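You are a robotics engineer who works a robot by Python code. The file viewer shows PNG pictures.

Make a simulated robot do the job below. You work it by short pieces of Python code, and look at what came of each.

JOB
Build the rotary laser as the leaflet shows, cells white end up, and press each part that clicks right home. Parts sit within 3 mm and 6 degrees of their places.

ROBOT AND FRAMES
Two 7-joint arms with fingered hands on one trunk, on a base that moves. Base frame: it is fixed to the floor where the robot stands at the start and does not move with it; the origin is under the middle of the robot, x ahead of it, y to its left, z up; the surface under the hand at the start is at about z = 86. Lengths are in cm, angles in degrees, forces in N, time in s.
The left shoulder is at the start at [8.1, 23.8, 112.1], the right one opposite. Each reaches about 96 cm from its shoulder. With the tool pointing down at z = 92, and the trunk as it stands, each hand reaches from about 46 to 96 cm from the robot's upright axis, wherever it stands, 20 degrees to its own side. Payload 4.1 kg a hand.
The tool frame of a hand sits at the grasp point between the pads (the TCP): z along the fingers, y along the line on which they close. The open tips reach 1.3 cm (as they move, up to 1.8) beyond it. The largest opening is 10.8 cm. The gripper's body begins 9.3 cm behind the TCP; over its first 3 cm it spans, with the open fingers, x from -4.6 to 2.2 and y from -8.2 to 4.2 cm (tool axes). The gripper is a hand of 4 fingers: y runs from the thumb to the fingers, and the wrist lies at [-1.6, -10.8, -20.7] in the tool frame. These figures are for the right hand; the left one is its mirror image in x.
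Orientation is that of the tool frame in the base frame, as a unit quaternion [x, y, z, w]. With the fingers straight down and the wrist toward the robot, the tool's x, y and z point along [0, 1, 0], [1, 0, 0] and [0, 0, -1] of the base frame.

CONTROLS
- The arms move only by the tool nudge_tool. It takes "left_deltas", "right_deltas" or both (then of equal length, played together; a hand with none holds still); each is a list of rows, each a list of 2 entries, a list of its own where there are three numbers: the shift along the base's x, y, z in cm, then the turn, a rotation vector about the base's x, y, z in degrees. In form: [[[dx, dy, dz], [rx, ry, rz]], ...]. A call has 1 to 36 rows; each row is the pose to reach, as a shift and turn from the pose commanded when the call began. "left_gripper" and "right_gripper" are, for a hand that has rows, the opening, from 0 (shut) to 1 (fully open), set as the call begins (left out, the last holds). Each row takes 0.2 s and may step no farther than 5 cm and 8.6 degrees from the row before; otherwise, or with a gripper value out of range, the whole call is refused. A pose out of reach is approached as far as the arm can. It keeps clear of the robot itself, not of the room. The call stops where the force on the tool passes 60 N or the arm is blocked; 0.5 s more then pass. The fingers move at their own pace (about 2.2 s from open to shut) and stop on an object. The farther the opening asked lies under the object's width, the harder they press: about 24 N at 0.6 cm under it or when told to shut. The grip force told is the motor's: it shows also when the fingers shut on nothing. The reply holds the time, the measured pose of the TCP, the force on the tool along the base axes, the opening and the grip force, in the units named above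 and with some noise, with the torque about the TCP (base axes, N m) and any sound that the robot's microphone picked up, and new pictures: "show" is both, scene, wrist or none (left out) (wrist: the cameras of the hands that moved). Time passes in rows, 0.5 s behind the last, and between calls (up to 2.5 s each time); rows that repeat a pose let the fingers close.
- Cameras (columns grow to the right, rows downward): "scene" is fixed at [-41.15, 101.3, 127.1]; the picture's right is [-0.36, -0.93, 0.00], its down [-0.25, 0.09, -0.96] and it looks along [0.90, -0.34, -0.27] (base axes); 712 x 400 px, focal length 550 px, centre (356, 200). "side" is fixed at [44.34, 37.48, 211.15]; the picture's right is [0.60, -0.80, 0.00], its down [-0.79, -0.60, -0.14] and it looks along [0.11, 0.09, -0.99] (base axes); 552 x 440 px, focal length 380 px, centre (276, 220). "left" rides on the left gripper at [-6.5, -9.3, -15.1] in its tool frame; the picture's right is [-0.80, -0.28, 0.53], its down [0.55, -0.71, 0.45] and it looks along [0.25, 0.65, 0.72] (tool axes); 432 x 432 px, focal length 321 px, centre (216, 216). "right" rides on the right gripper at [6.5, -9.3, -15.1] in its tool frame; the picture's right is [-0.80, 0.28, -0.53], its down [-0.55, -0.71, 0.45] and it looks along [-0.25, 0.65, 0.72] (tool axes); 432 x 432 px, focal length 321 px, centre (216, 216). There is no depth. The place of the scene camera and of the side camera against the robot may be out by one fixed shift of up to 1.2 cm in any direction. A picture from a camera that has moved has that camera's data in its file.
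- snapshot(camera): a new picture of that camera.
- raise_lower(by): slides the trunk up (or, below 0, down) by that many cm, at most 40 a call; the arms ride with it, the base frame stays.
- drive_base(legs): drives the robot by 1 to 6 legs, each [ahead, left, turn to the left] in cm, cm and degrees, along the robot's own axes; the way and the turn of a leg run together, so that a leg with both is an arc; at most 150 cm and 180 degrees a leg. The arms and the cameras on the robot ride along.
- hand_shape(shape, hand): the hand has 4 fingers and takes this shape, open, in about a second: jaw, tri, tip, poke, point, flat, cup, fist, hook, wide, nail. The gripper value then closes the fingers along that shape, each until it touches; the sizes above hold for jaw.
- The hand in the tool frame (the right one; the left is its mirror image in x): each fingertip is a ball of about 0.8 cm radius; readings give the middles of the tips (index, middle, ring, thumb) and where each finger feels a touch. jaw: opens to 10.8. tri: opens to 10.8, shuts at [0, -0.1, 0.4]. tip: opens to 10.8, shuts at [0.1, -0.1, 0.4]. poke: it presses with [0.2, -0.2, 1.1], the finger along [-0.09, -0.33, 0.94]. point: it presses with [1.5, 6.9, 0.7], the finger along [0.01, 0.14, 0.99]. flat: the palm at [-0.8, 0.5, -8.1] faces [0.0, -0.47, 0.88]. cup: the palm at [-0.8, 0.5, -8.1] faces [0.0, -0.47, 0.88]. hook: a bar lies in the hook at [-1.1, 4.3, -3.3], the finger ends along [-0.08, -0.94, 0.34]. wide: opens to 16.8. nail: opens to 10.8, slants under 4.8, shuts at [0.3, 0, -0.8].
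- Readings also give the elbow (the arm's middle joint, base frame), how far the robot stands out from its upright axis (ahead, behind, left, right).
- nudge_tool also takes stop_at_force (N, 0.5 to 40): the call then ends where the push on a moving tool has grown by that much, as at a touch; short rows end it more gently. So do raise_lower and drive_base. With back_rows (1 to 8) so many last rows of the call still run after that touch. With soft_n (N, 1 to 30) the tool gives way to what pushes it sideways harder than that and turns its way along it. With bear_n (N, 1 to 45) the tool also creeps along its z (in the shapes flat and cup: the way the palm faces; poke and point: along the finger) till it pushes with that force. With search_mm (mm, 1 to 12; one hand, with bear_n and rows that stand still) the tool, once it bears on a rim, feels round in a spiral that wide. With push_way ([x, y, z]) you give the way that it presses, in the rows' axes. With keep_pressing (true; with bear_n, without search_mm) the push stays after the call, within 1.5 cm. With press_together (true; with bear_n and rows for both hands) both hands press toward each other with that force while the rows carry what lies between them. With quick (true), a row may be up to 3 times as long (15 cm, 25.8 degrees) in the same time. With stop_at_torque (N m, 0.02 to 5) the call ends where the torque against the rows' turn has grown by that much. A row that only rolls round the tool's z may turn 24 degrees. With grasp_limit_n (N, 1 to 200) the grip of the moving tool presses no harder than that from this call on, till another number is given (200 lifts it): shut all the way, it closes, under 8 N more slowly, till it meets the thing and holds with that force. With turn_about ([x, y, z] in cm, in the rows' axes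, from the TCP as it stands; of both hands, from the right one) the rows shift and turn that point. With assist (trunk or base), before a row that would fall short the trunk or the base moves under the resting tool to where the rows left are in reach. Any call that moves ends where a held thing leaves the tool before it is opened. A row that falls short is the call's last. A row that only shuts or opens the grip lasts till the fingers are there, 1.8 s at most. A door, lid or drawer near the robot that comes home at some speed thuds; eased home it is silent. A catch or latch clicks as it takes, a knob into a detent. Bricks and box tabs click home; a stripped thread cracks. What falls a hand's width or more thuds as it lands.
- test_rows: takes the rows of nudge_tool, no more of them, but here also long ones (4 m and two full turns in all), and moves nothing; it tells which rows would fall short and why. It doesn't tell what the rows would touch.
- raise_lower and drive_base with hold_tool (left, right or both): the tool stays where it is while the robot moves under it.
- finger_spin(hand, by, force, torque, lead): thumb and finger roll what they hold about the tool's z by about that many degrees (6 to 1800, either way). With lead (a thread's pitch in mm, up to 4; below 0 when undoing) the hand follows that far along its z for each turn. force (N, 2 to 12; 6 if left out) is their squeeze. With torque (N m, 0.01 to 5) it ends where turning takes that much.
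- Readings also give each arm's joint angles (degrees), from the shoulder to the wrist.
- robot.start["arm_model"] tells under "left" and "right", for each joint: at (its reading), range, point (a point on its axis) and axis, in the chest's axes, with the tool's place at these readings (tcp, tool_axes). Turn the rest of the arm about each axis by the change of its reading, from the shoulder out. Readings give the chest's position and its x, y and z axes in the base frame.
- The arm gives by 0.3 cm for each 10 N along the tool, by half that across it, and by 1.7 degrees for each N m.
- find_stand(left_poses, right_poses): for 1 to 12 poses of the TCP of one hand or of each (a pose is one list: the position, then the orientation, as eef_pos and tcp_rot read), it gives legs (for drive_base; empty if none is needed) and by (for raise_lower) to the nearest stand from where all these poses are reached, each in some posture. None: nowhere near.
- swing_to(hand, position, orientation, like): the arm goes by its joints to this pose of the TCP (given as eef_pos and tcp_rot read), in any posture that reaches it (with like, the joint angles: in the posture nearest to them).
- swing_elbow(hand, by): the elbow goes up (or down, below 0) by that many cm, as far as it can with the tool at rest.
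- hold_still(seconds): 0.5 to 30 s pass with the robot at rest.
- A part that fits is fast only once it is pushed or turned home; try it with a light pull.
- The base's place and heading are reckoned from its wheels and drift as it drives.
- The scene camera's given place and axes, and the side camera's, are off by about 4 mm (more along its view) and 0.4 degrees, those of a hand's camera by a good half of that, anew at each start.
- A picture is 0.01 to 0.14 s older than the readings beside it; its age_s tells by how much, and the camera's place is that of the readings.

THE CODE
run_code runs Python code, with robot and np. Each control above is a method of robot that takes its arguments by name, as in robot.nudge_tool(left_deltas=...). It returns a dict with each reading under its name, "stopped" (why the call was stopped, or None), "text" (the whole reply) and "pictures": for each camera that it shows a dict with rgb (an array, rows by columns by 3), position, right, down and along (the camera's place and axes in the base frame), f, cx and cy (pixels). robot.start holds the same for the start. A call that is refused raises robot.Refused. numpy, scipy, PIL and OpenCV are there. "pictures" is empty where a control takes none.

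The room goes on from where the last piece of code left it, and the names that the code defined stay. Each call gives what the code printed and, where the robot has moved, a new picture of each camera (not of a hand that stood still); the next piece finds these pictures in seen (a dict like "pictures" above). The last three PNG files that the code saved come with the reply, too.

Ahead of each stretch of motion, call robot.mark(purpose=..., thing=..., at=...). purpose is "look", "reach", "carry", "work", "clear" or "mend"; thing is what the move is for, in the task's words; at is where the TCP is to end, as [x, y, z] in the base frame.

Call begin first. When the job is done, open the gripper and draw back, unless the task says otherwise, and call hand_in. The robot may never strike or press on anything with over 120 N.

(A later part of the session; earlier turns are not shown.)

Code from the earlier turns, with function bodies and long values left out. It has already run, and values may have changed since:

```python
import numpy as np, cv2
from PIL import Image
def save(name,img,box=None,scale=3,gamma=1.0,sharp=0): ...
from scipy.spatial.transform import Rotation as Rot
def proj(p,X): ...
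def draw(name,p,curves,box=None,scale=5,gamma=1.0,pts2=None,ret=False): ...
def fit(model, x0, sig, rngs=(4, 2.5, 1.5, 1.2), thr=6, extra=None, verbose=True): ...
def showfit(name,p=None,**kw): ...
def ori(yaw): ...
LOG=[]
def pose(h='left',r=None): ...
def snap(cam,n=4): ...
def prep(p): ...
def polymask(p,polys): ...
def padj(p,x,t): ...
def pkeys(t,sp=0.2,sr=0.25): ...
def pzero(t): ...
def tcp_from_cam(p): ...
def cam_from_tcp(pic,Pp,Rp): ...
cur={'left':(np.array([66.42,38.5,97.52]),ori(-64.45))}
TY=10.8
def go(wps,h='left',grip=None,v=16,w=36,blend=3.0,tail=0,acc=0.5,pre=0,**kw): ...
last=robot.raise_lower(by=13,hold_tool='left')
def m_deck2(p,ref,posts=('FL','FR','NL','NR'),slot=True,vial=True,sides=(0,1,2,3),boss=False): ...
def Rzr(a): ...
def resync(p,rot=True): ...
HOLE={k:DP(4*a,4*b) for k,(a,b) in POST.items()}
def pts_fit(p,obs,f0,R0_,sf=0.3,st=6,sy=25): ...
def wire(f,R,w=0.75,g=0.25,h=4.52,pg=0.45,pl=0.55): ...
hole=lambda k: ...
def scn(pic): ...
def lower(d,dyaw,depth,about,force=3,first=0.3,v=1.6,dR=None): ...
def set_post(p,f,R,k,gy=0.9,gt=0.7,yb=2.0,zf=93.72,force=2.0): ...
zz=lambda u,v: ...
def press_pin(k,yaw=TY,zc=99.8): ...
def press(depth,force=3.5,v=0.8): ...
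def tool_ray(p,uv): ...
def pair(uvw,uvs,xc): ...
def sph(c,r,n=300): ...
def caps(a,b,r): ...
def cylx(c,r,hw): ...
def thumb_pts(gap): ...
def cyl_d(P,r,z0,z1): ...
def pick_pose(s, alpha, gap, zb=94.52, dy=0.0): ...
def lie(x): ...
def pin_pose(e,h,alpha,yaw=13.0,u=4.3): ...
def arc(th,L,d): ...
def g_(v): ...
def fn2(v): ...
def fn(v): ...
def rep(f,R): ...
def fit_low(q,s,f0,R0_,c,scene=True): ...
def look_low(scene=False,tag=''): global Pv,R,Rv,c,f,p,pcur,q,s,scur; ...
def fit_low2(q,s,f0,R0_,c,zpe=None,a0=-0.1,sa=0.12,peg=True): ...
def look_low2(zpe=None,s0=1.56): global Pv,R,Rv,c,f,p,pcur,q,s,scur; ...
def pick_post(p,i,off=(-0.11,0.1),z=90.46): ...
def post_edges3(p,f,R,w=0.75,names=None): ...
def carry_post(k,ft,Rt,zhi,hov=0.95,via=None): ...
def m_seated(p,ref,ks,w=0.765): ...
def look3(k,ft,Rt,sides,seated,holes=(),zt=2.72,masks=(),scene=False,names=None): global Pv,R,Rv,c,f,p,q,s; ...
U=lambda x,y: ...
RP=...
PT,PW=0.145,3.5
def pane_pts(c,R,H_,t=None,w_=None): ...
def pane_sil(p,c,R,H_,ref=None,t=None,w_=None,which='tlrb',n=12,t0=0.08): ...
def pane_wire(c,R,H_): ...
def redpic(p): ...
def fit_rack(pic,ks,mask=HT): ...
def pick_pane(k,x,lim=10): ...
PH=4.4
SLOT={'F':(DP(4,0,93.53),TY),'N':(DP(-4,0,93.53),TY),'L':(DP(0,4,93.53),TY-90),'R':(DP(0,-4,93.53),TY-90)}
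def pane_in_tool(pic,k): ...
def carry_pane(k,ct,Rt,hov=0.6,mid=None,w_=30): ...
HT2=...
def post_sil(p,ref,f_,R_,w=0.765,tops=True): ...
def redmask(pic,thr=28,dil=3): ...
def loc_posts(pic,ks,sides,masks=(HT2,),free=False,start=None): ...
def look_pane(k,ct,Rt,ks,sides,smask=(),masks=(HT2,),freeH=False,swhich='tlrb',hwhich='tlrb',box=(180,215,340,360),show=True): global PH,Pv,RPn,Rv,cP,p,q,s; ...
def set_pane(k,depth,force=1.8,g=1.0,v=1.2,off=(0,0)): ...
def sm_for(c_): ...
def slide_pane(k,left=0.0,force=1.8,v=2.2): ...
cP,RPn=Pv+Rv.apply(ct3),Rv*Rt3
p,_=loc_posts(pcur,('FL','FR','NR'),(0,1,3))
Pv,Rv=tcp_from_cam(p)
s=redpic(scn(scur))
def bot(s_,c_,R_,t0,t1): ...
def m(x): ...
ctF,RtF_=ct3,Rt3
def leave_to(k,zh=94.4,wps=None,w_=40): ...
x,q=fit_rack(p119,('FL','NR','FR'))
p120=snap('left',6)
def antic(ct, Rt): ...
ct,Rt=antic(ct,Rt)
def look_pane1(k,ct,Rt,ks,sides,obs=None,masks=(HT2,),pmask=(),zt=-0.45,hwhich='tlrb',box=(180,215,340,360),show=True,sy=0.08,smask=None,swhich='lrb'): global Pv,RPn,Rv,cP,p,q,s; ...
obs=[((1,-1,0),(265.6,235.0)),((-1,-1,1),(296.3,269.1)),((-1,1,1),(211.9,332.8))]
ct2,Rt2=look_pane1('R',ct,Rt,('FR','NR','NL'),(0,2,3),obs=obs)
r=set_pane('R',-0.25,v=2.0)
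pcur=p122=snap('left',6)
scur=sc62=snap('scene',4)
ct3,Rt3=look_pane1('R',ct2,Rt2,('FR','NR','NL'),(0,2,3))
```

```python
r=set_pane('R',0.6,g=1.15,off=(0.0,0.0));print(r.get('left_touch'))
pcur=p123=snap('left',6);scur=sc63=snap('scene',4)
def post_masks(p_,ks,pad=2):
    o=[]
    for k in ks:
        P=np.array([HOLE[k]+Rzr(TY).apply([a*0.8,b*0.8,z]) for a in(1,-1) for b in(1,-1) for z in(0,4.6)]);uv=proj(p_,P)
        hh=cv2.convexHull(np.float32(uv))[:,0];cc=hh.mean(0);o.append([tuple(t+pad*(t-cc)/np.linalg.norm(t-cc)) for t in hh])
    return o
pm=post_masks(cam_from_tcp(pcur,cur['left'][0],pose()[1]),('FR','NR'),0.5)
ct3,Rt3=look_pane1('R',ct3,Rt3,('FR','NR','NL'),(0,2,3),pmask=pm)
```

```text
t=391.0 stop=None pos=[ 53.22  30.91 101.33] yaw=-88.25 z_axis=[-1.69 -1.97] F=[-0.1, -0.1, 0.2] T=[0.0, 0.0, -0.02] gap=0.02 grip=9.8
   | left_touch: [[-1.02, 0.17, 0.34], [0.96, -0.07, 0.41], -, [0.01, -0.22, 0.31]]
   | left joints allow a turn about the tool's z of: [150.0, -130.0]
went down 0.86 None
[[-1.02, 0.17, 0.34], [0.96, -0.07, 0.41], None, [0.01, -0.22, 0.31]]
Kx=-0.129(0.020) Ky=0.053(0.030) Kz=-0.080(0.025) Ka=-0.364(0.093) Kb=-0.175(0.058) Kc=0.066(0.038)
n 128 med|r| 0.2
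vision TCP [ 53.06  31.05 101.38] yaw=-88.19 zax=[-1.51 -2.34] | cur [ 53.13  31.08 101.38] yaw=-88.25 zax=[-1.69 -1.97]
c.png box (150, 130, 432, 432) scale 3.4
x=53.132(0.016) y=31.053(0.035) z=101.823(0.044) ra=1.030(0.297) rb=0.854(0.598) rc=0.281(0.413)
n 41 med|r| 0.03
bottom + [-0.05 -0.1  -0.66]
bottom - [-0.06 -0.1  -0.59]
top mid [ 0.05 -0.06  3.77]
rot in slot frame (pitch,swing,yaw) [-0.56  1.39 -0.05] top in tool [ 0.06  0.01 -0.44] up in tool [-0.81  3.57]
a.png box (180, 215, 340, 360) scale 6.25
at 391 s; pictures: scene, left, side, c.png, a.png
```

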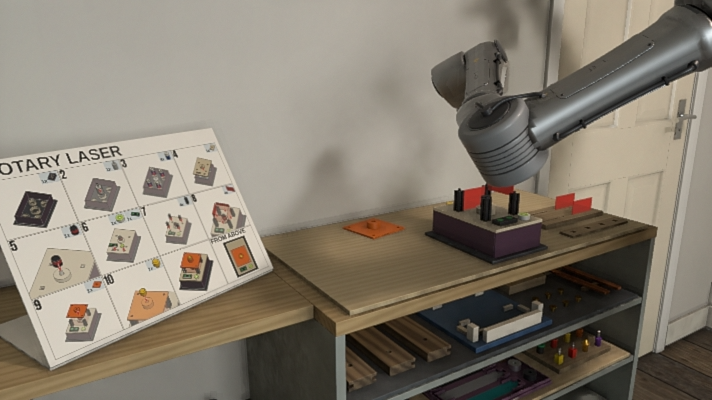

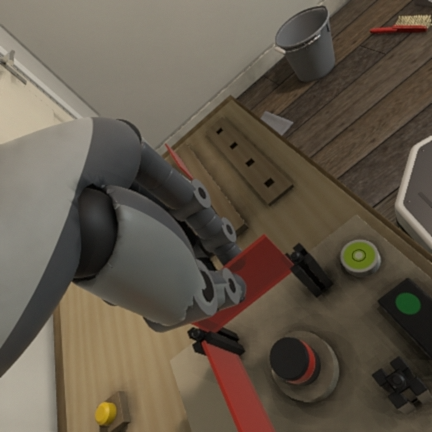

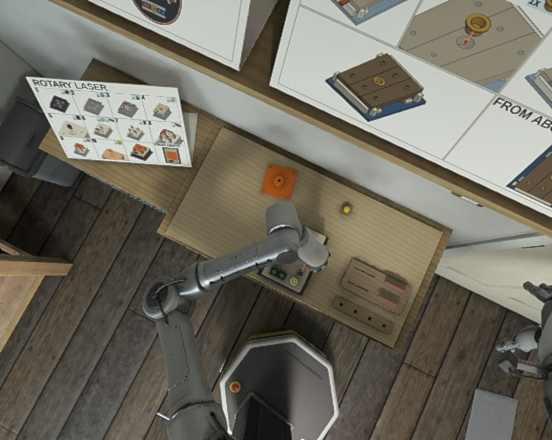

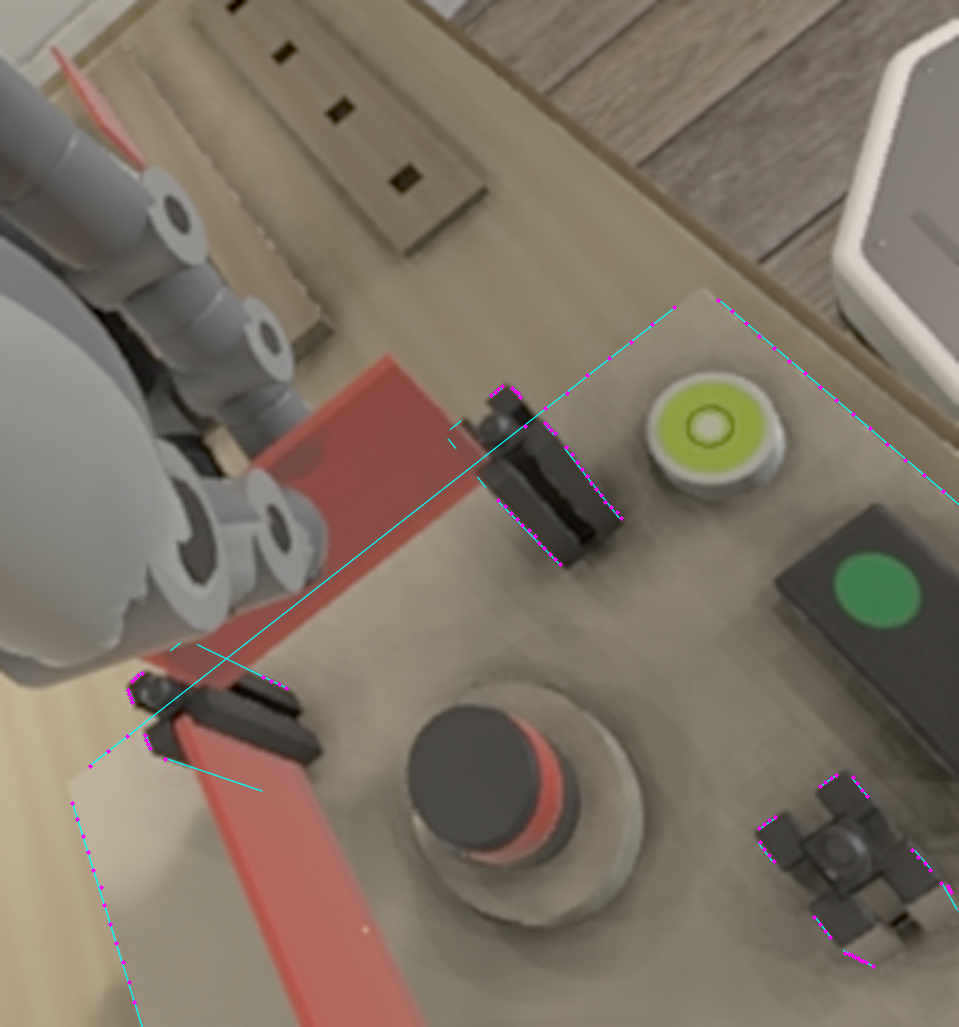

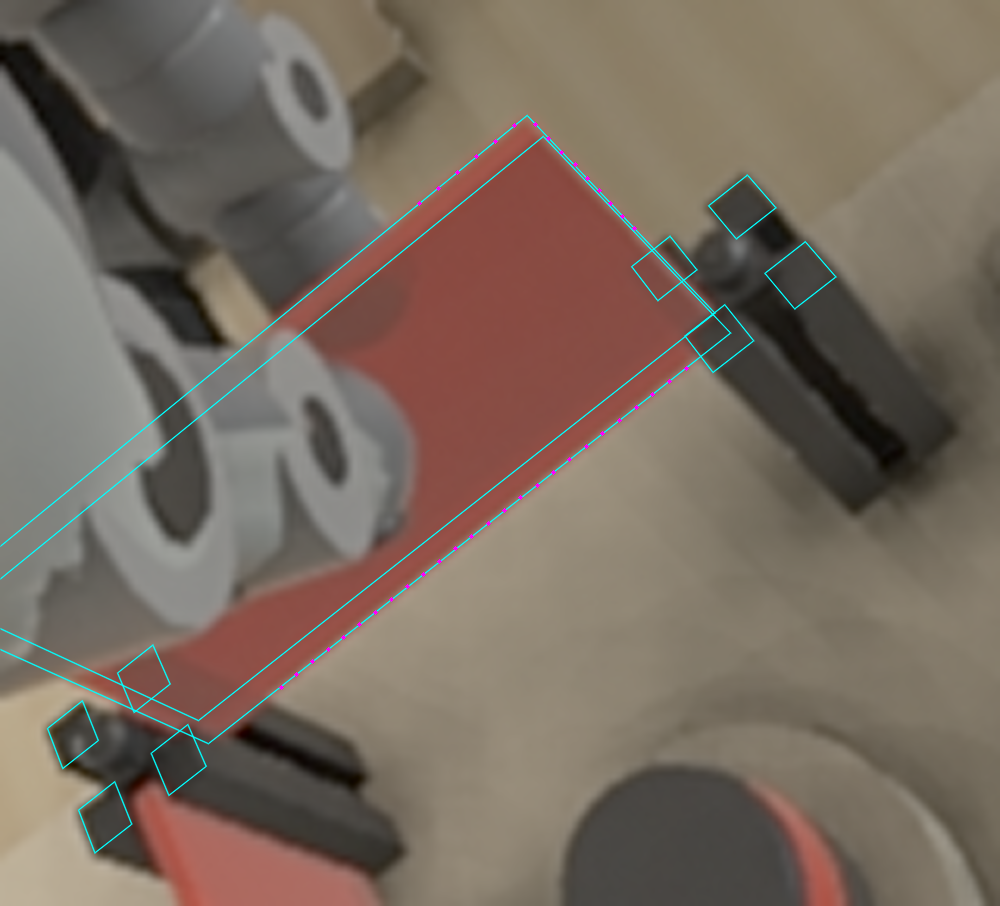

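```python
def slide_pane(k,left=0.0,force=1.8,v=2.2,g=0.4):
    resync(p,rot=False)
    S,yw=SLOT[k];Rs=Rzr(yw);F=pane_pts(cP,RPn,PH);b=F(0,0,1);t=F(0,0,0.18)
    dR=Rot.from_rotvec((Rs*RPn.inv()).as_rotvec()*g)
    return lower((S-t)[:2]*0.9,0,b[2]-93.53-left,t,dR=dR,first=1.0,force=force,v=v)
def after_slide(k,ct_,Rt_,ks,sides):
    global p,pcur,scur,Pv,Rv
    pcur=snap('left',6);scur=snap('scene',8)
    p,_=loc_posts(pcur,ks,sides);Pv,Rv=tcp_from_cam(p)
    c_,R_=Pv+Rv.apply(ct_),Rv*Rt_;print('top middle in slot frame',Rzr(SLOT[k][1]).inv().apply(c_-SLOT[k][0]))
    ws=[c_ for kk in('FL','FR','NL','NR') for c_ in wire(HOLE[kk],Rzr(TY))[1::3][:4]]
    pw=pane_wire(SLOT[k][0]+[0,0,PH],Rzr(SLOT[k][1]),PH)
    draw('a.png',p,pw+ws,box=(150,200,340,360),scale=5.5,gamma=0.6)
    draw('b.png',scn(scur),pw+ws,box=(450,178,525,226),scale=14,gamma=0.7)
r=slide_pane('R',left=-0.05);print(r.get('left_touch'))
after_slide('R',ct3,Rt3,('FR','NR','NL'),(0,2,3))
```

```text
t=392.6 stop=stopped in row 6 (left hand): the force on the tool changed by as much as was asked; the commanded pose now lies on the row's line, as far along as the tool got pos=[53.32 30.74 99.87] yaw=-88.37 z_axis=[-1.34 -2.31] F=[-0.2, -0.6, -0.3] T=[0.0, -0.02, 0.0] gap=0.0 grip=9.9
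   | left_touch: [[-1.01, 0.13, 0.36], [0.94, -0.04, 0.46], -, [-0.02, -0.23, 0.28]]
   | left joints allow a turn about the tool's z of: [150.0, -160.0]
   | heard: pop
   | stopped in row 6 (left hand): the force on the tool changed by as much as was asked; the commanded pose now lies on the row's line, as far along as the tool got
went down 1.46 pop
[[-1.01, 0.13, 0.36], [0.94, -0.04, 0.46], None, [-0.02, -0.23, 0.28]]
Kx=-0.040(0.019) Ky=0.042(0.027) Kz=-0.018(0.026) Ka=-0.185(0.090) Kb=-0.192(0.060) Kc=0.117(0.046)
n 113 med|r| 0.23
vision TCP [53.14 31.1  99.96] yaw=-88.26 zax=[-1.15 -2.5 ] | cur [53.11 31.09 99.92] yaw=-88.37 zax=[-1.34 -2.31]
top middle in slot frame [0.02 0.03 6.87]
a.png box (150, 200, 340, 360) scale 5.5
b.png box (450, 178, 525, 226) scale 14
at 393 s; pictures: scene, left, side, a.png, b.png
```

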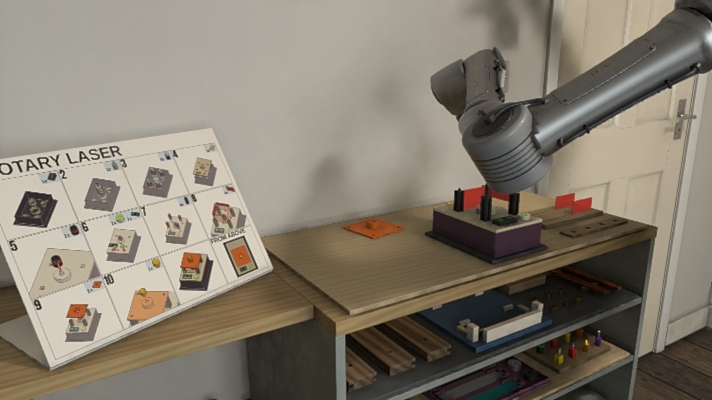

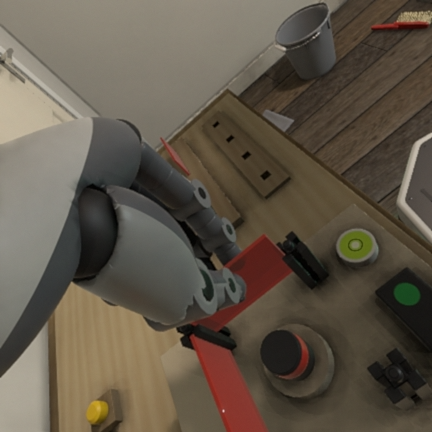

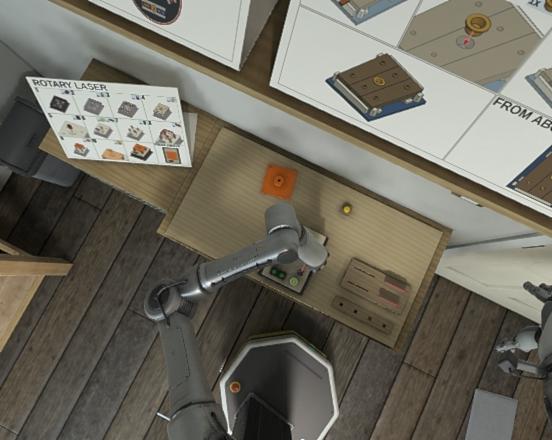

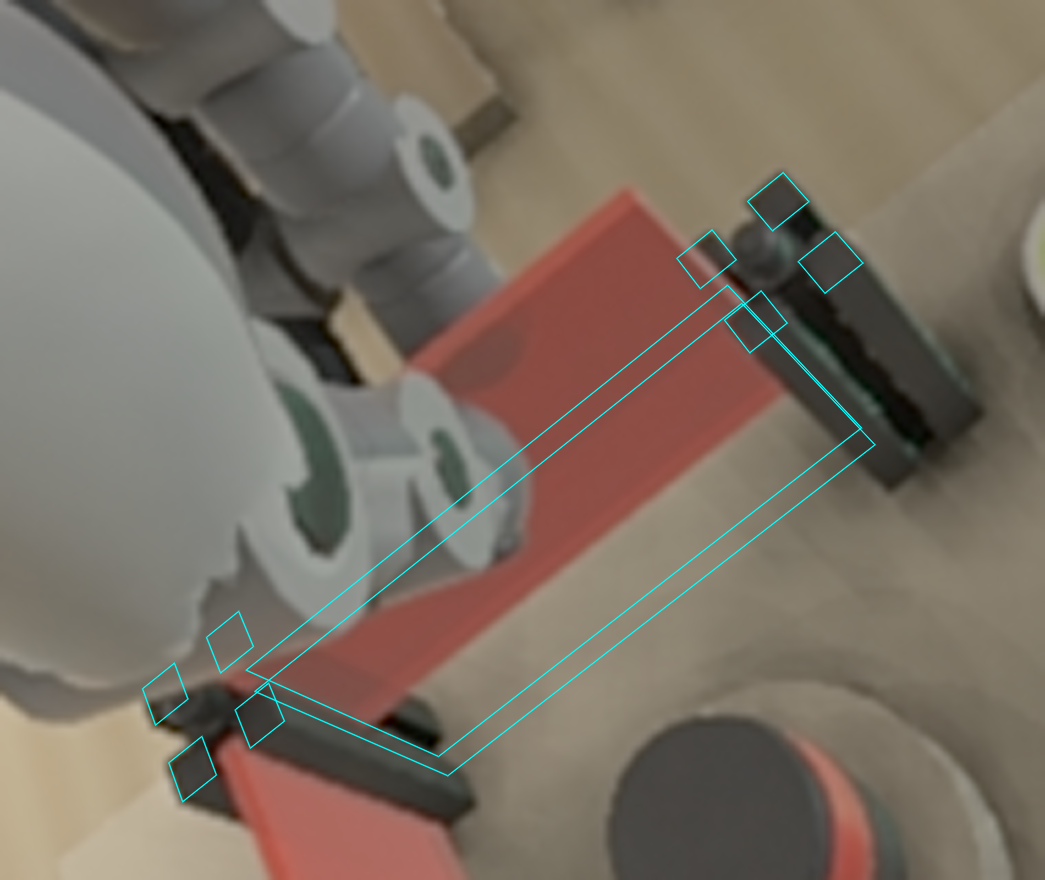

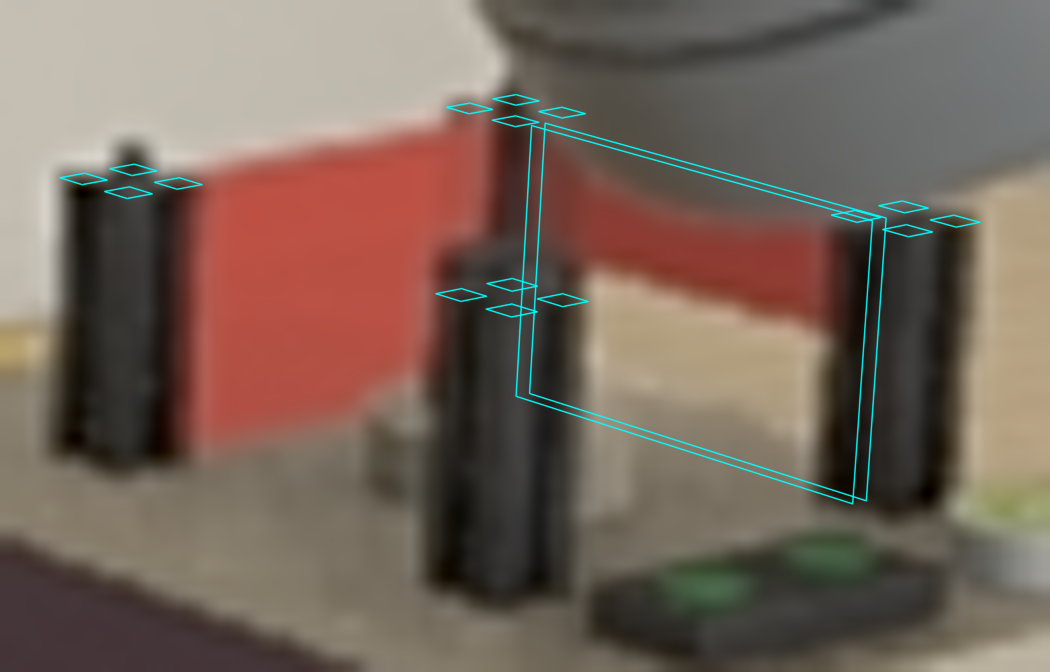

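```python
p124,sc64=pcur,scur
def posts_free(pic,start,ks,sides,masks=(HT2,)):
    prep(pic);polymask(pic,list(masks));pic['mask']=pic['mask']|redmask(pic);p0=cam_from_tcp(pic,*start)
    def m(x):
        p_=padj(p0,x,'K');o=m_deck2(p_,p0,posts=(),vial=False,slot=False,sides=sides,boss=False)
        for k in ks: o+=post_sil(p_,(p0['position'],HOLE[k]),HOLE[k]+Rzr(TY).apply([x[k+'u'],x[k+'v'],0]),Rzr(TY+x[k+'w'])*Rot.from_rotvec(np.radians([x[k+'a'],x[k+'b'],0])))
        return o
    x0={**pzero('K'),**{k+a:0 for k in ks for a in 'uvwab'}};sg={**pkeys('K',0.2,0.25),**{k+a:s_ for k in ks for a,s_ in zip('uvwab',(0.06,0.06,3,1.5,1.5))}}
    return fit(m,x0,sg,rngs=(3,2,1.5,1.2),thr=4)
st4=(cur['left'][0],pose()[1])
for nm,pic,st in(('before1',p122,(np.array([53.16,31.1,102.23]),None)),('before2',p123,(np.array([53.06,31.05,101.38]),None)),('after',p124,st4)):
    if st[1] is None: st=(st[0],Rot.from_quat(LOG[-3 if nm=='before1' else -2]['left_tcp_rot']))
    print(nm);x=posts_free(pic,st,('FR','NR','NL'),(0,2,3))
for r_ in LOG[-5:]: print(r_['t'],r_['left_eef_pos'],r_['left_elbow'],r_['left_joint angles'],r_['chest position'])
save('a.png',np.hstack([p123['rgb'][230:310,265:345],p124['rgb'][220:300,260:340]]),scale=7,gamma=0.5)
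save('b.png',np.hstack([p123['rgb'][310:380,175:255],p124['rgb'][300:370,165:245]]),scale=7,gamma=0.5)
```

```text
before1
Kx=-0.038(0.079) Ky=-0.021(0.088) Kz=0.000(0.045) Ka=-0.066(0.193) Kb=-0.172(0.155) Kc=-0.032(0.104) FRu=0.011(0.033) FRv=-0.002(0.044) FRw=-0.120(1.131) FRa=0.389(0.738) FRb=0.142(0.506) NRu=0.003(0.020) NRv=-0.002(0.050) NRw=1.011(0.745) NRa=0.500(0.772) NRb=-0.161(0.282) NLu=0.034(0.035) NLv=0.011(0.048) NLw=-1.119(0.475) NLa=0.602(0.676) NLb=-0.394(0.416)
n 127 med|r| 0.07
before2
Kx=-0.004(0.077) Ky=-0.012(0.085) Kz=0.004(0.042) Ka=-0.102(0.190) Kb=-0.064(0.153) Kc=-0.002(0.101) FRu=0.008(0.034) FRv=-0.007(0.044) FRw=-0.230(1.090) FRa=0.347(0.716) FRb=0.300(0.506) NRu=0.014(0.020) NRv=-0.009(0.050) NRw=1.397(0.755) NRa=0.430(0.771) NRb=-0.302(0.283) NLu=0.011(0.035) NLv=0.005(0.048) NLw=-1.095(0.430) NLa=0.495(0.667) NLb=0.015(0.402)
n 126 med|r| 0.07
after
Kx=0.012(0.074) Ky=0.030(0.082) Kz=0.035(0.042) Ka=-0.099(0.192) Kb=-0.095(0.151) Kc=0.007(0.104) FRu=0.012(0.053) FRv=-0.010(0.053) FRw=0.028(1.730) FRa=0.456(0.846) FRb=0.537(0.785) NRu=0.023(0.021) NRv=-0.022(0.050) NRw=0.811(0.757) NRa=0.081(0.776) NRb=-0.367(0.299) NLu=0.019(0.035) NLv=0.010(0.048) NLw=-1.259(0.419) NLa=0.191(0.680) NLb=0.038(0.405)
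n 111 med|r| 0.11
382.7 [62.16, 13.66, 92.57] [25.16, 31.74, 101.44] [23.1, 16.2, -36.4, 104.2, -2.8, -89.5, 54.0] [0.55, -0.1, 134.63]
387.6 [53.22, 31.13, 102.56] [20.26, 53.66, 114.01] [18.4, 53.4, -8.8, 114.0, 91.3, -83.2, -42.4] [0.54, 0.27, 134.64]
389.3 [53.23, 30.93, 102.19] [22.25, 52.98, 114.52] [21.7, 53.2, -11.4, 111.1, 94.1, -87.2, -48.5] [0.55, 0.27, 134.65]
391.0 [53.22, 30.91, 101.33] [23.08, 52.98, 114.6] [22.4, 52.9, -13.0, 110.4, 93.3, -88.1, -49.4] [0.55, 0.27, 134.64]
392.6 [53.32, 30.74, 99.87] [22.21, 52.47, 113.73] [21.3, 51.6, -12.9, 109.5, 91.8, -87.8, -51.1] [0.55, 0.26, 134.63]
at 393 s; pictures: a.png, b.png
```

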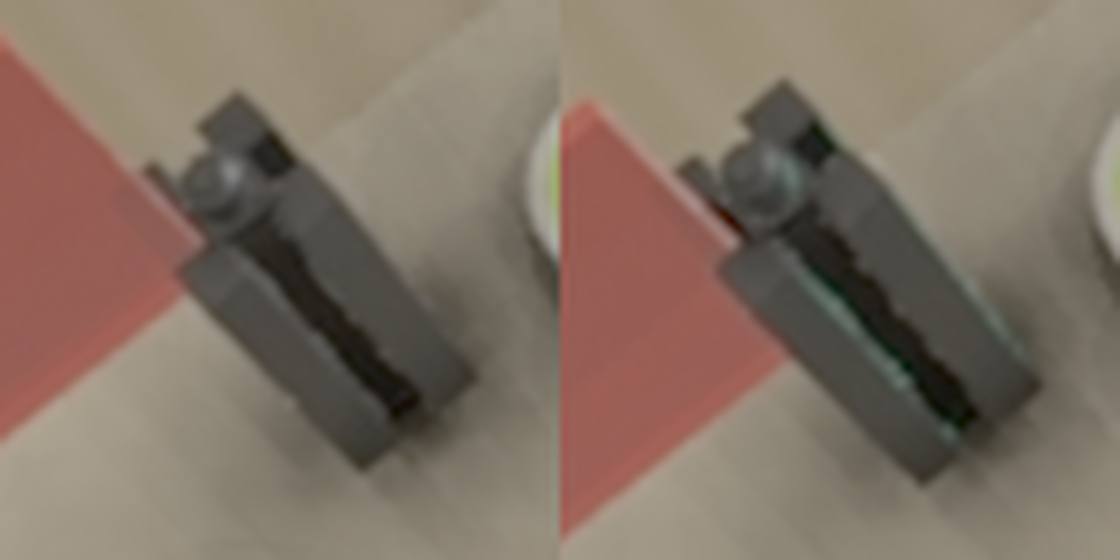

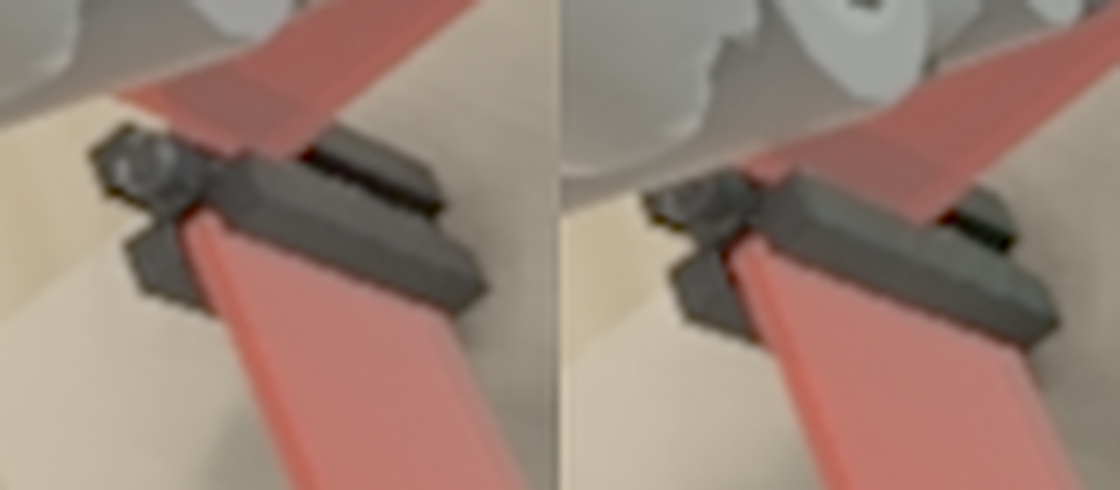

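```python
pm=post_masks(cam_from_tcp(pcur,cur['left'][0],pose()[1]),('FR','NR'),0.5)
ct4,Rt4=look_pane1('R',ct3,Rt3,('FR','NR','NL'),(0,2,3),pmask=pm,smask=[[(440,150),(540,150),(540,195),(497,195),(493,200),(493,230),(440,230)],[(507,180),(540,180),(540,230),(507,230)]],swhich='b')
print(ct3,Rt3.apply([0,0,57.3]),Rt3.apply([57.3,0,0]));print(ct4,Rt4.apply([0,0,57.3]),Rt4.apply([57.3,0,0]))
print(last['text'])
```

```text
Kx=-0.040(0.019) Ky=0.042(0.027) Kz=-0.018(0.026) Ka=-0.185(0.090) Kb=-0.192(0.060) Kc=0.117(0.046)
n 113 med|r| 0.23
vision TCP [53.14 31.1  99.96] yaw=-88.26 zax=[-1.15 -2.5 ] | cur [53.11 31.09 99.92] yaw=-88.37 zax=[-1.34 -2.31]
c.png box (150, 130, 432, 432) scale 3.4
x=53.216(0.016) y=31.098(0.030) z=100.384(0.035) ra=0.083(0.411) rb=0.603(1.096) rc=-0.229(0.685) su=-0.017(0.030) sv=-0.009(0.025) sb=0.085(0.040)
n 47 med|r| 0.02
bottom + [-0.06 -0.03 -2.11]
bottom - [-0.1  -0.03 -2.02]
top mid [0.02 0.04 2.33]
rot in slot frame (pitch,swing,yaw) [-0.8   1.36 -0.34] top in tool [ 0.07  0.02 -0.43] up in tool [-0.22  3.68]
a.png box (180, 215, 340, 360) scale 6.25
b.png box (np.int64(471), np.int64(168), np.int64(531), np.int64(218)) scale 16
[ 0.06  0.01 -0.44] [ -0.81   3.57 -57.18] [ 8.99 56.49  3.4 ]
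[ 0.07  0.02 -0.43] [ -0.22   3.68 -57.18] [ 8.76 56.51  3.6 ]
t: 392.6
left_eef_pos: [53.32, 30.74, 99.87]
left_tcp_rot: [1.0, 0.014, -0.012, 0.02]
left_force: [-0.2, -0.6, -0.3]
left_torque: [0.0, -0.02, 0.0]
left_finger_gap: 0.0
left_grip_force: 9.9
left_shape: tri
left_fingertips: [[-0.94, 0.83, 0.41], [1.03, 0.52, 0.4], [2.72, -0.51, -7.12], [-0.05, -0.83, 0.31]]
left_touch: [[-1.01, 0.13, 0.36], [0.94, -0.04, 0.46], -, [-0.02, -0.23, 0.28]]
left_joint angles: [21.3, 51.6, -12.9, 109.5, 91.8, -87.8, -51.1]
left_elbow: [22.21, 52.47, 113.73]
right_eef_pos: [64.0, -2.42, 141.76]
right_tcp_rot: [0.707, 0.707, -0.002, 0.0]
right_force: [-0.6, 0.9, 0.7]
right_torque: [0.0, -0.01, 0.01]
right_finger_gap: 10.78
right_grip_force: 0.0
right_shape: jaw
right_fingertips: [[0.9, 6.03, 0.38], [-0.98, 6.22, 0.42], [-2.72, 6.24, -0.01], [-0.68, -6.07, 0.23]]
right_joint angles: [102.8, 42.6, -54.1, 82.1, -107.8, 99.0, -122.4]
right_elbow: [43.34, -33.74, 150.67]
left joints allow a turn about the tool's z of: [150.0, -160.0]
trunk travel left (down, up): [-85.3, 8.7]
robot x, y, heading: [-0.08, -0.04, -0.0]
stands out: [72.2, 28.9, 61.1, 41.5]
chest position: [0.55, 0.26, 134.63]
chest axes: [[1.0, 0.0, -0.0041], [0.0, 1.0, -0.0012], [0.0041, 0.0012, 1.0]]
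heard: pop
stopped in row 6 (left hand): the force on the tool changed by as much as was asked; the commanded pose now lies on the row's line, as far along as the tool got
at 393 s; pictures: c.png, a.png, b.png
```

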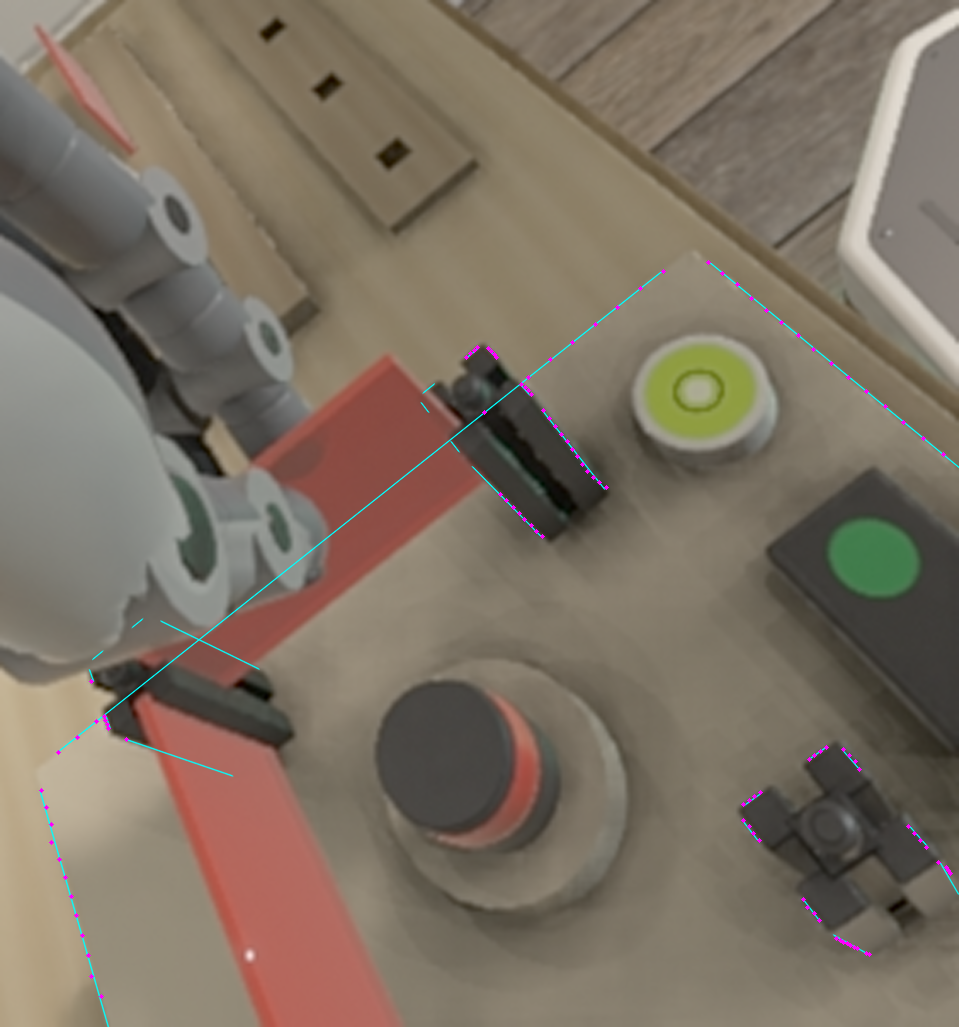

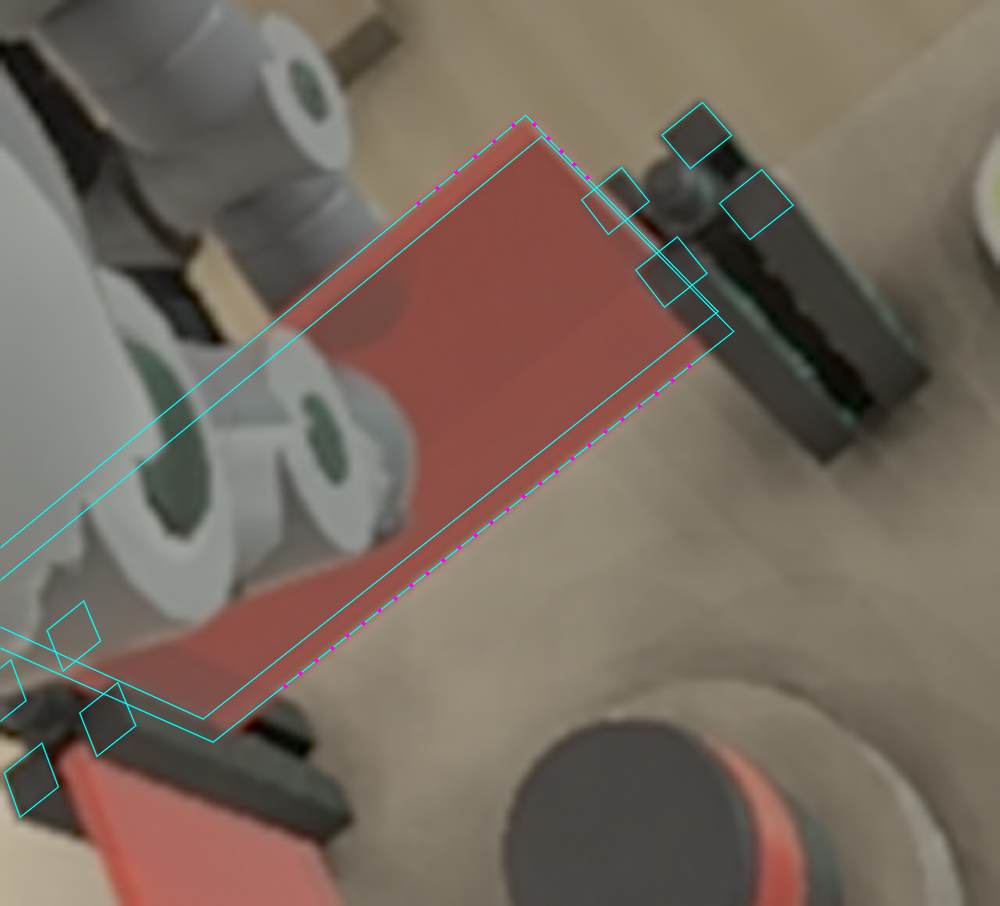

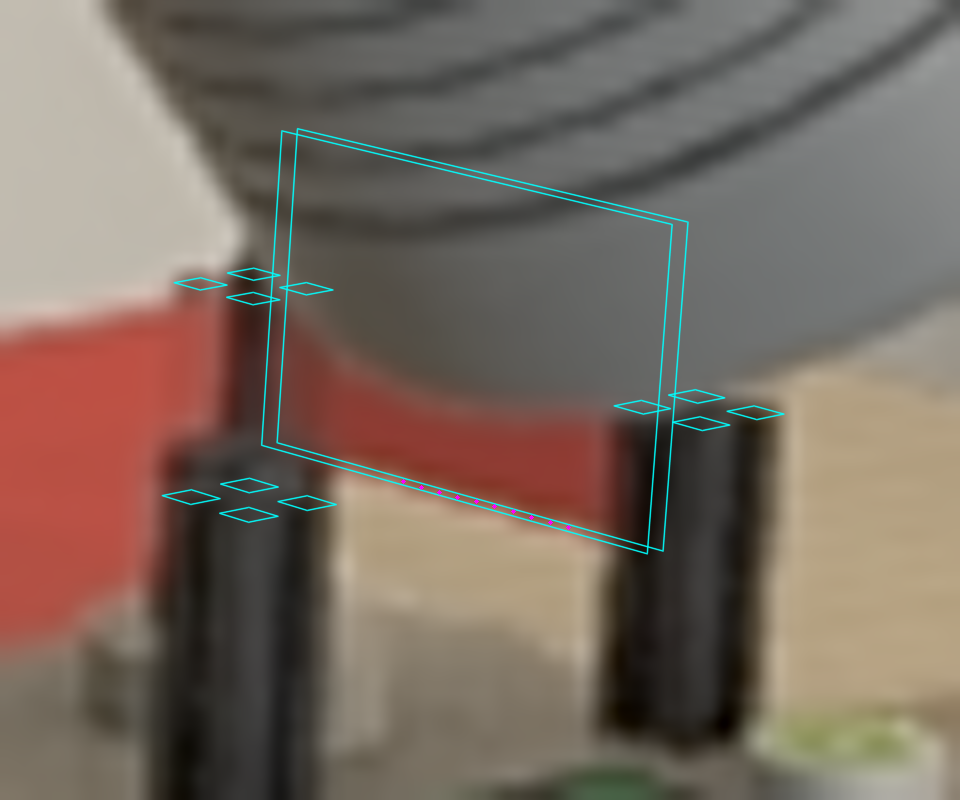

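```python
resync(p,rot=False)
robot.mark(purpose="mend",thing="post",at=[float(t) for t in cur['left'][0]])
Pc,Rc=cur['left'];dR=Rzr(3.5);ab=cP.copy()
r=go([(ab+dR.apply(Pc-ab),dR*Rc)],v=2,w=5,acc=0.3,tail=3);print(r.get('heard'))
pcur=p125=snap('left',6);scur=sc65=snap('scene',8)
x=posts_free(p125,(cur['left'][0],pose()[1]),('FR','NR','NL'),(0,2,3))
p=fit.M[0][0]
ws=[c_ for kk in('FL','FR','NL','NR') for c_ in wire(HOLE[kk],Rzr(TY))]
draw('a.png',p,ws,box=(255,215,345,305),scale=11,gamma=0.5)
draw('b.png',p,ws,box=(165,295,255,385),scale=11,gamma=0.5)
draw('c.png',scn(scur),ws,box=(450,178,525,226),scale=14,gamma=0.7)
```

```text
t=394.9 stop=None pos=[53.3  30.71 99.85] yaw=-84.93 z_axis=[-1.15 -2.57] F=[0.0, 1.7, -0.4] T=[0.01, 0.04, -0.02] gap=0.04 grip=9.8
   | left_mean force: [-0.04, 1.15, 0.0]
   | left_touch: [[-0.87, 0.15, 0.25], [0.99, -0.01, 0.43], -, [0.02, -0.21, 0.44]]
   | left joints allow a turn about the tool's z of: [160.0, -130.0]
None
Kx=-0.051(0.074) Ky=-0.004(0.082) Kz=-0.032(0.044) Ka=-0.130(0.194) Kb=-0.106(0.159) Kc=0.063(0.113) FRu=0.013(0.053) FRv=-0.001(0.054) FRw=-0.329(2.739) FRa=0.090(0.861) FRb=0.562(0.825) NRu=-0.002(0.017) NRv=-0.006(0.052) NRw=0.215(0.615) NRa=0.436(0.772) NRb=0.260(0.364) NLu=0.045(0.024) NLv=0.005(0.029) NLw=-0.680(0.443) NLa=0.250(0.400) NLb=-0.591(0.276)
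n 106 med|r| 0.1
a.png box (255, 215, 345, 305) scale 11
b.png box (165, 295, 255, 385) scale 11
c.png box (450, 178, 525, 226) scale 14
at 395 s; pictures: scene, left, side, a.png, b.png, c.png
```

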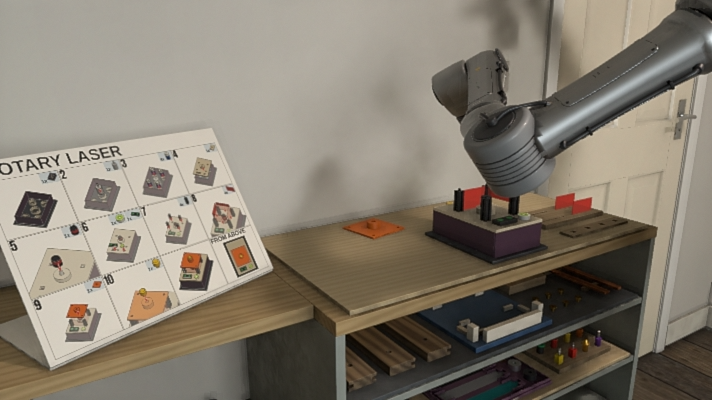

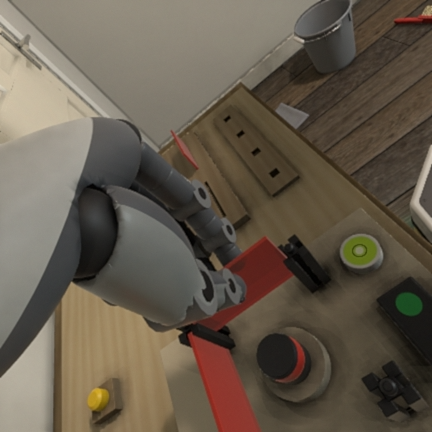

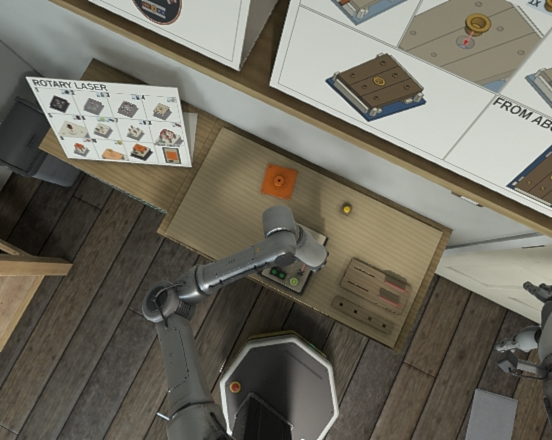

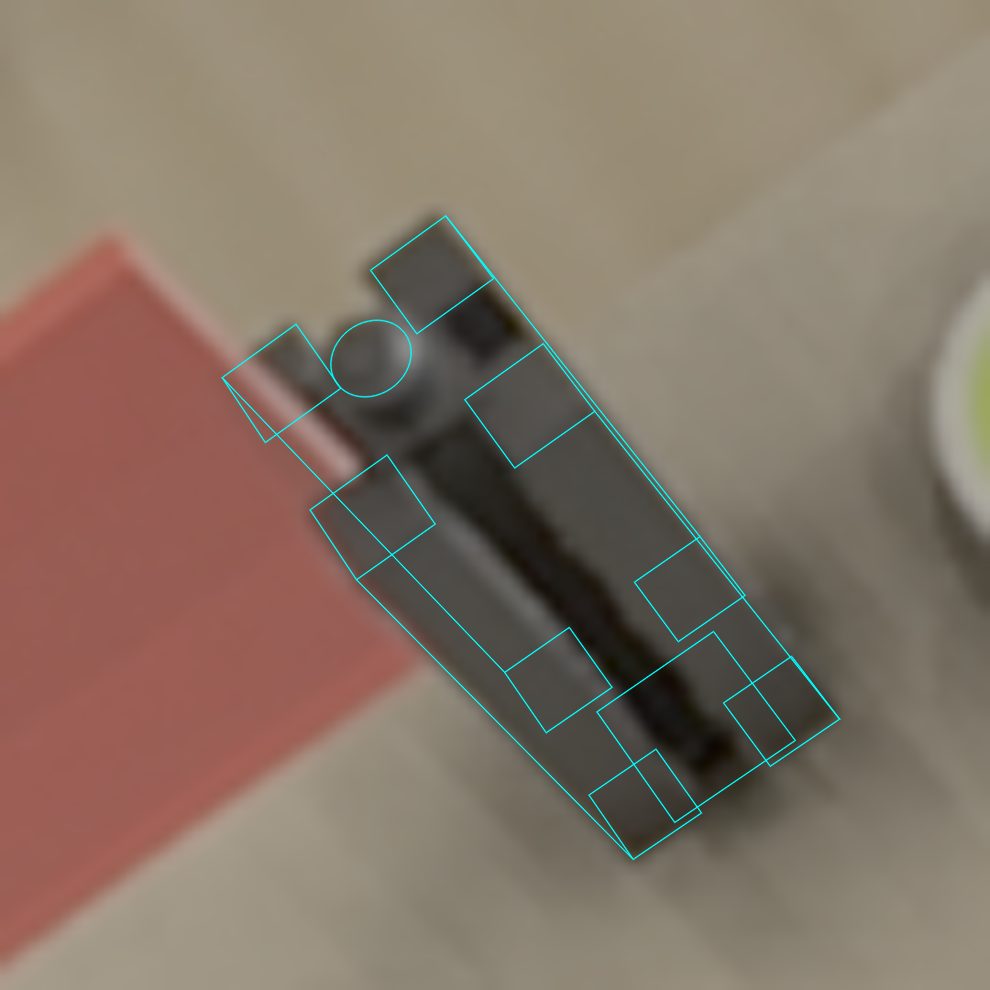

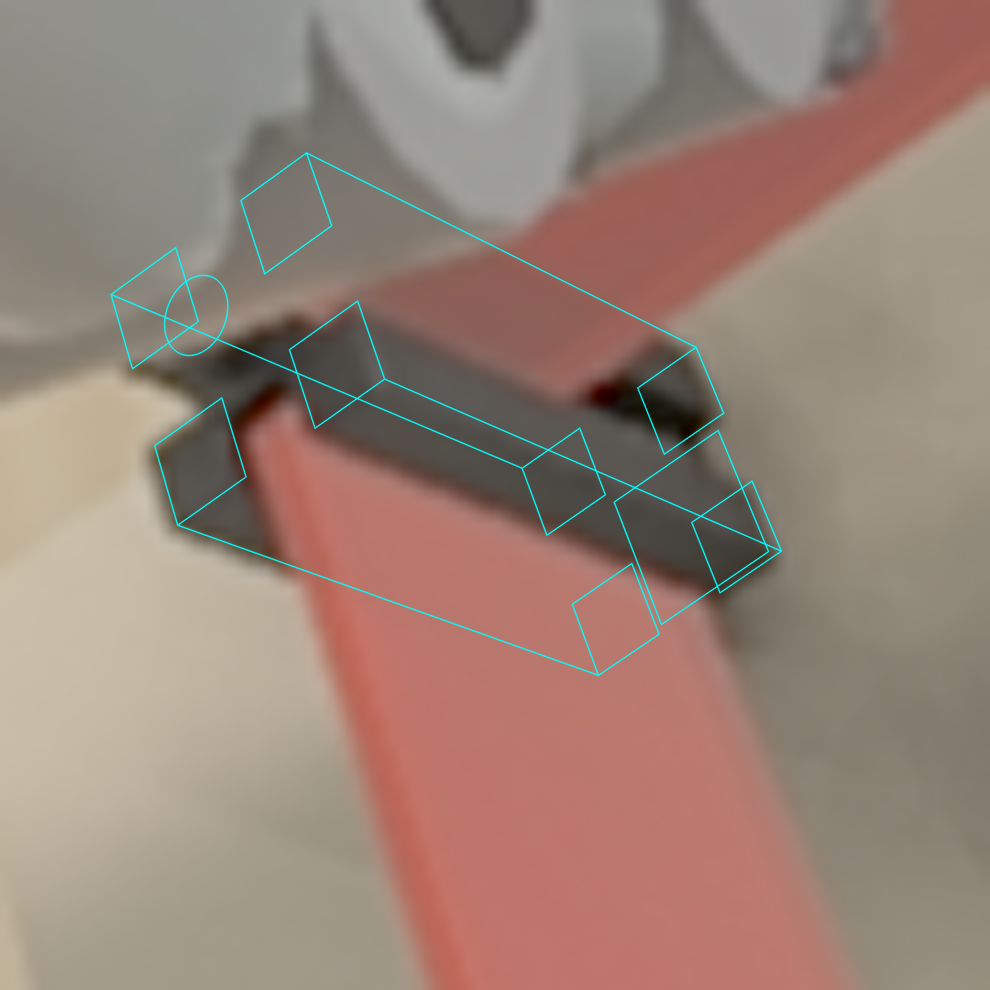

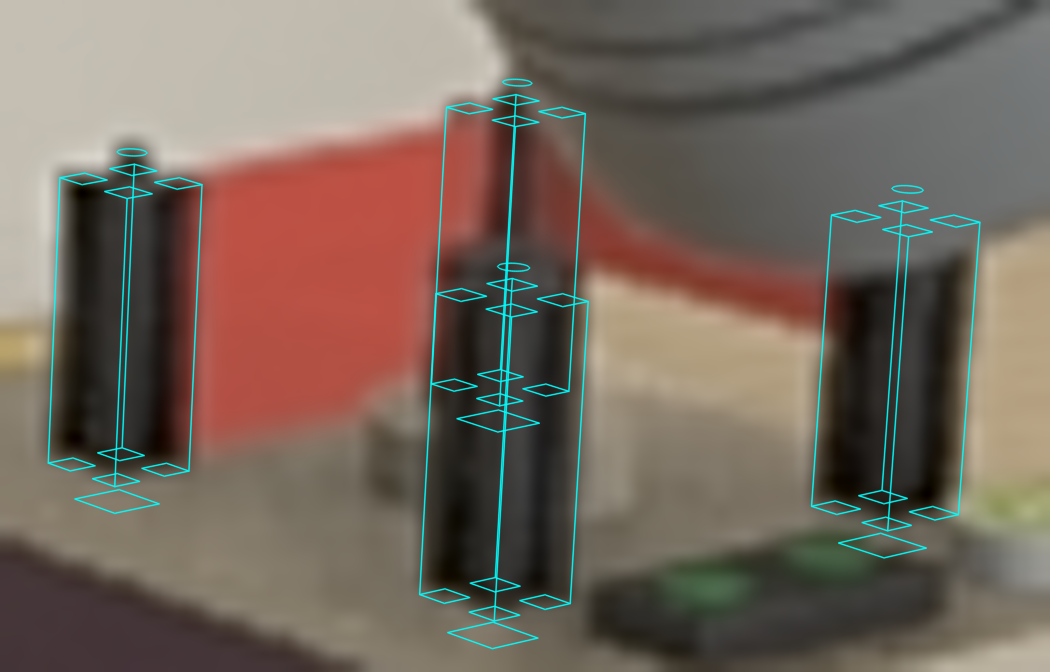

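```python
pm=post_masks(cam_from_tcp(pcur,cur['left'][0],pose()[1]),('FR','NR'),0.5)
Rt5=Rot.from_euler('z',1.5,degrees=True)*Rt4
ct5,Rt5=look_pane1('R',ct4,Rt5,('FR','NR','NL'),(0,2,3),pmask=pm)
print(ct5,Rt5.apply([0,0,57.3]),Rt5.apply([57.3,0,0]))
# warp the earlier picture onto the present one at the height of the post tops
def warp_to(pa,pb,z,box,scale):
    x0,y0,x1,y1=box;gx,gy=np.meshgrid(x0+(np.arange((x1-x0)*scale)+0.5)/scale,y0+(np.arange((y1-y0)*scale)+0.5)/scale)
    d=pb['along']+((gx-pb['cx'])/pb['f'])[...,None]*pb['right']+((gy-pb['cy'])/pb['f'])[...,None]*pb['down']
    P=pb['position']+d*((z-pb['position'][2])/d[...,2])[...,None];uv=proj(pa,P.reshape(-1,3)).reshape(P.shape[:2]+(2,))
    return cv2.remap(np.float32(pa['rgb']),np.float32(uv[...,0]-0.5),np.float32(uv[...,1]-0.5),cv2.INTER_CUBIC)
pb=p
pa,_=loc_posts(p123,('NR','NL'),(0,2,3),start=(np.array([53.06,31.05,101.38]),Rot.from_quat(LOG[-3]['left_tcp_rot'])))
pb,_=loc_posts(p125,('NR','NL'),(0,2,3))
box=(172,315,212,350)
A=warp_to(pa,pb,98.05,box,14);B=warp_to(pb,pb,98.05,box,14)
G=lambda I:255*(np.clip(I,0,255)/255)**0.5
im=np.vstack([np.hstack([G(A),G(B)]),np.hstack([np.dstack([G(A)[...,1],G(B)[...,1],G(B)[...,1]])]*2)])
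Image.fromarray(np.uint8(im)).save('b.png')
```

```text
Kx=-0.088(0.020) Ky=0.047(0.028) Kz=-0.103(0.026) Ka=-0.323(0.094) Kb=-0.243(0.065) Kc=-0.007(0.053)
n 107 med|r| 0.23
vision TCP [53.11 31.06 99.94] yaw=-84.94 zax=[-0.91 -2.89] | cur [53.14 31.09 99.96] yaw=-84.93 zax=[-1.15 -2.57]
c.png box (150, 130, 432, 432) scale 3.4
x=53.203(0.017) y=31.066(0.036) z=100.369(0.043) ra=1.366(0.508) rb=0.275(1.297) rc=-1.290(0.816)
n 37 med|r| 0.03
bottom + [-0.14 -0.04 -2.12]
bottom - [-0.12 -0.04 -2.03]
top mid [0.05 0.02 2.32]
rot in slot frame (pitch,swing,yaw) [-0.73  2.36  0.2 ] top in tool [ 0.08  0.02 -0.44] up in tool [-0.19  5.07]
a.png box (180, 215, 340, 360) scale 6.25
[ 0.08  0.02 -0.44] [ -0.19   5.07 -57.07] [ 6.02 56.76  5.02]
Kx=-0.025(0.023) Ky=0.057(0.033) Kz=-0.021(0.031) Ka=-0.251(0.105) Kb=-0.035(0.073) Kc=0.215(0.057)
n 109 med|r| 0.18
vision TCP [ 53.08  31.07 101.41] yaw=-88.04 zax=[-1.65 -2.23] | cur [ 53.06  31.05 101.38] yaw=-88.25 zax=[-1.69 -1.97]
Kx=-0.071(0.020) Ky=0.033(0.028) Kz=-0.069(0.028) Ka=-0.253(0.095) Kb=-0.160(0.068) Kc=0.065(0.057)
n 101 med|r| 0.23
vision TCP [53.12 31.07 99.95] yaw=-84.87 zax=[-0.98 -2.83] | cur [53.14 31.09 99.96] yaw=-84.93 zax=[-1.15 -2.57]
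at 395 s; pictures: c.png, a.png, b.png
```

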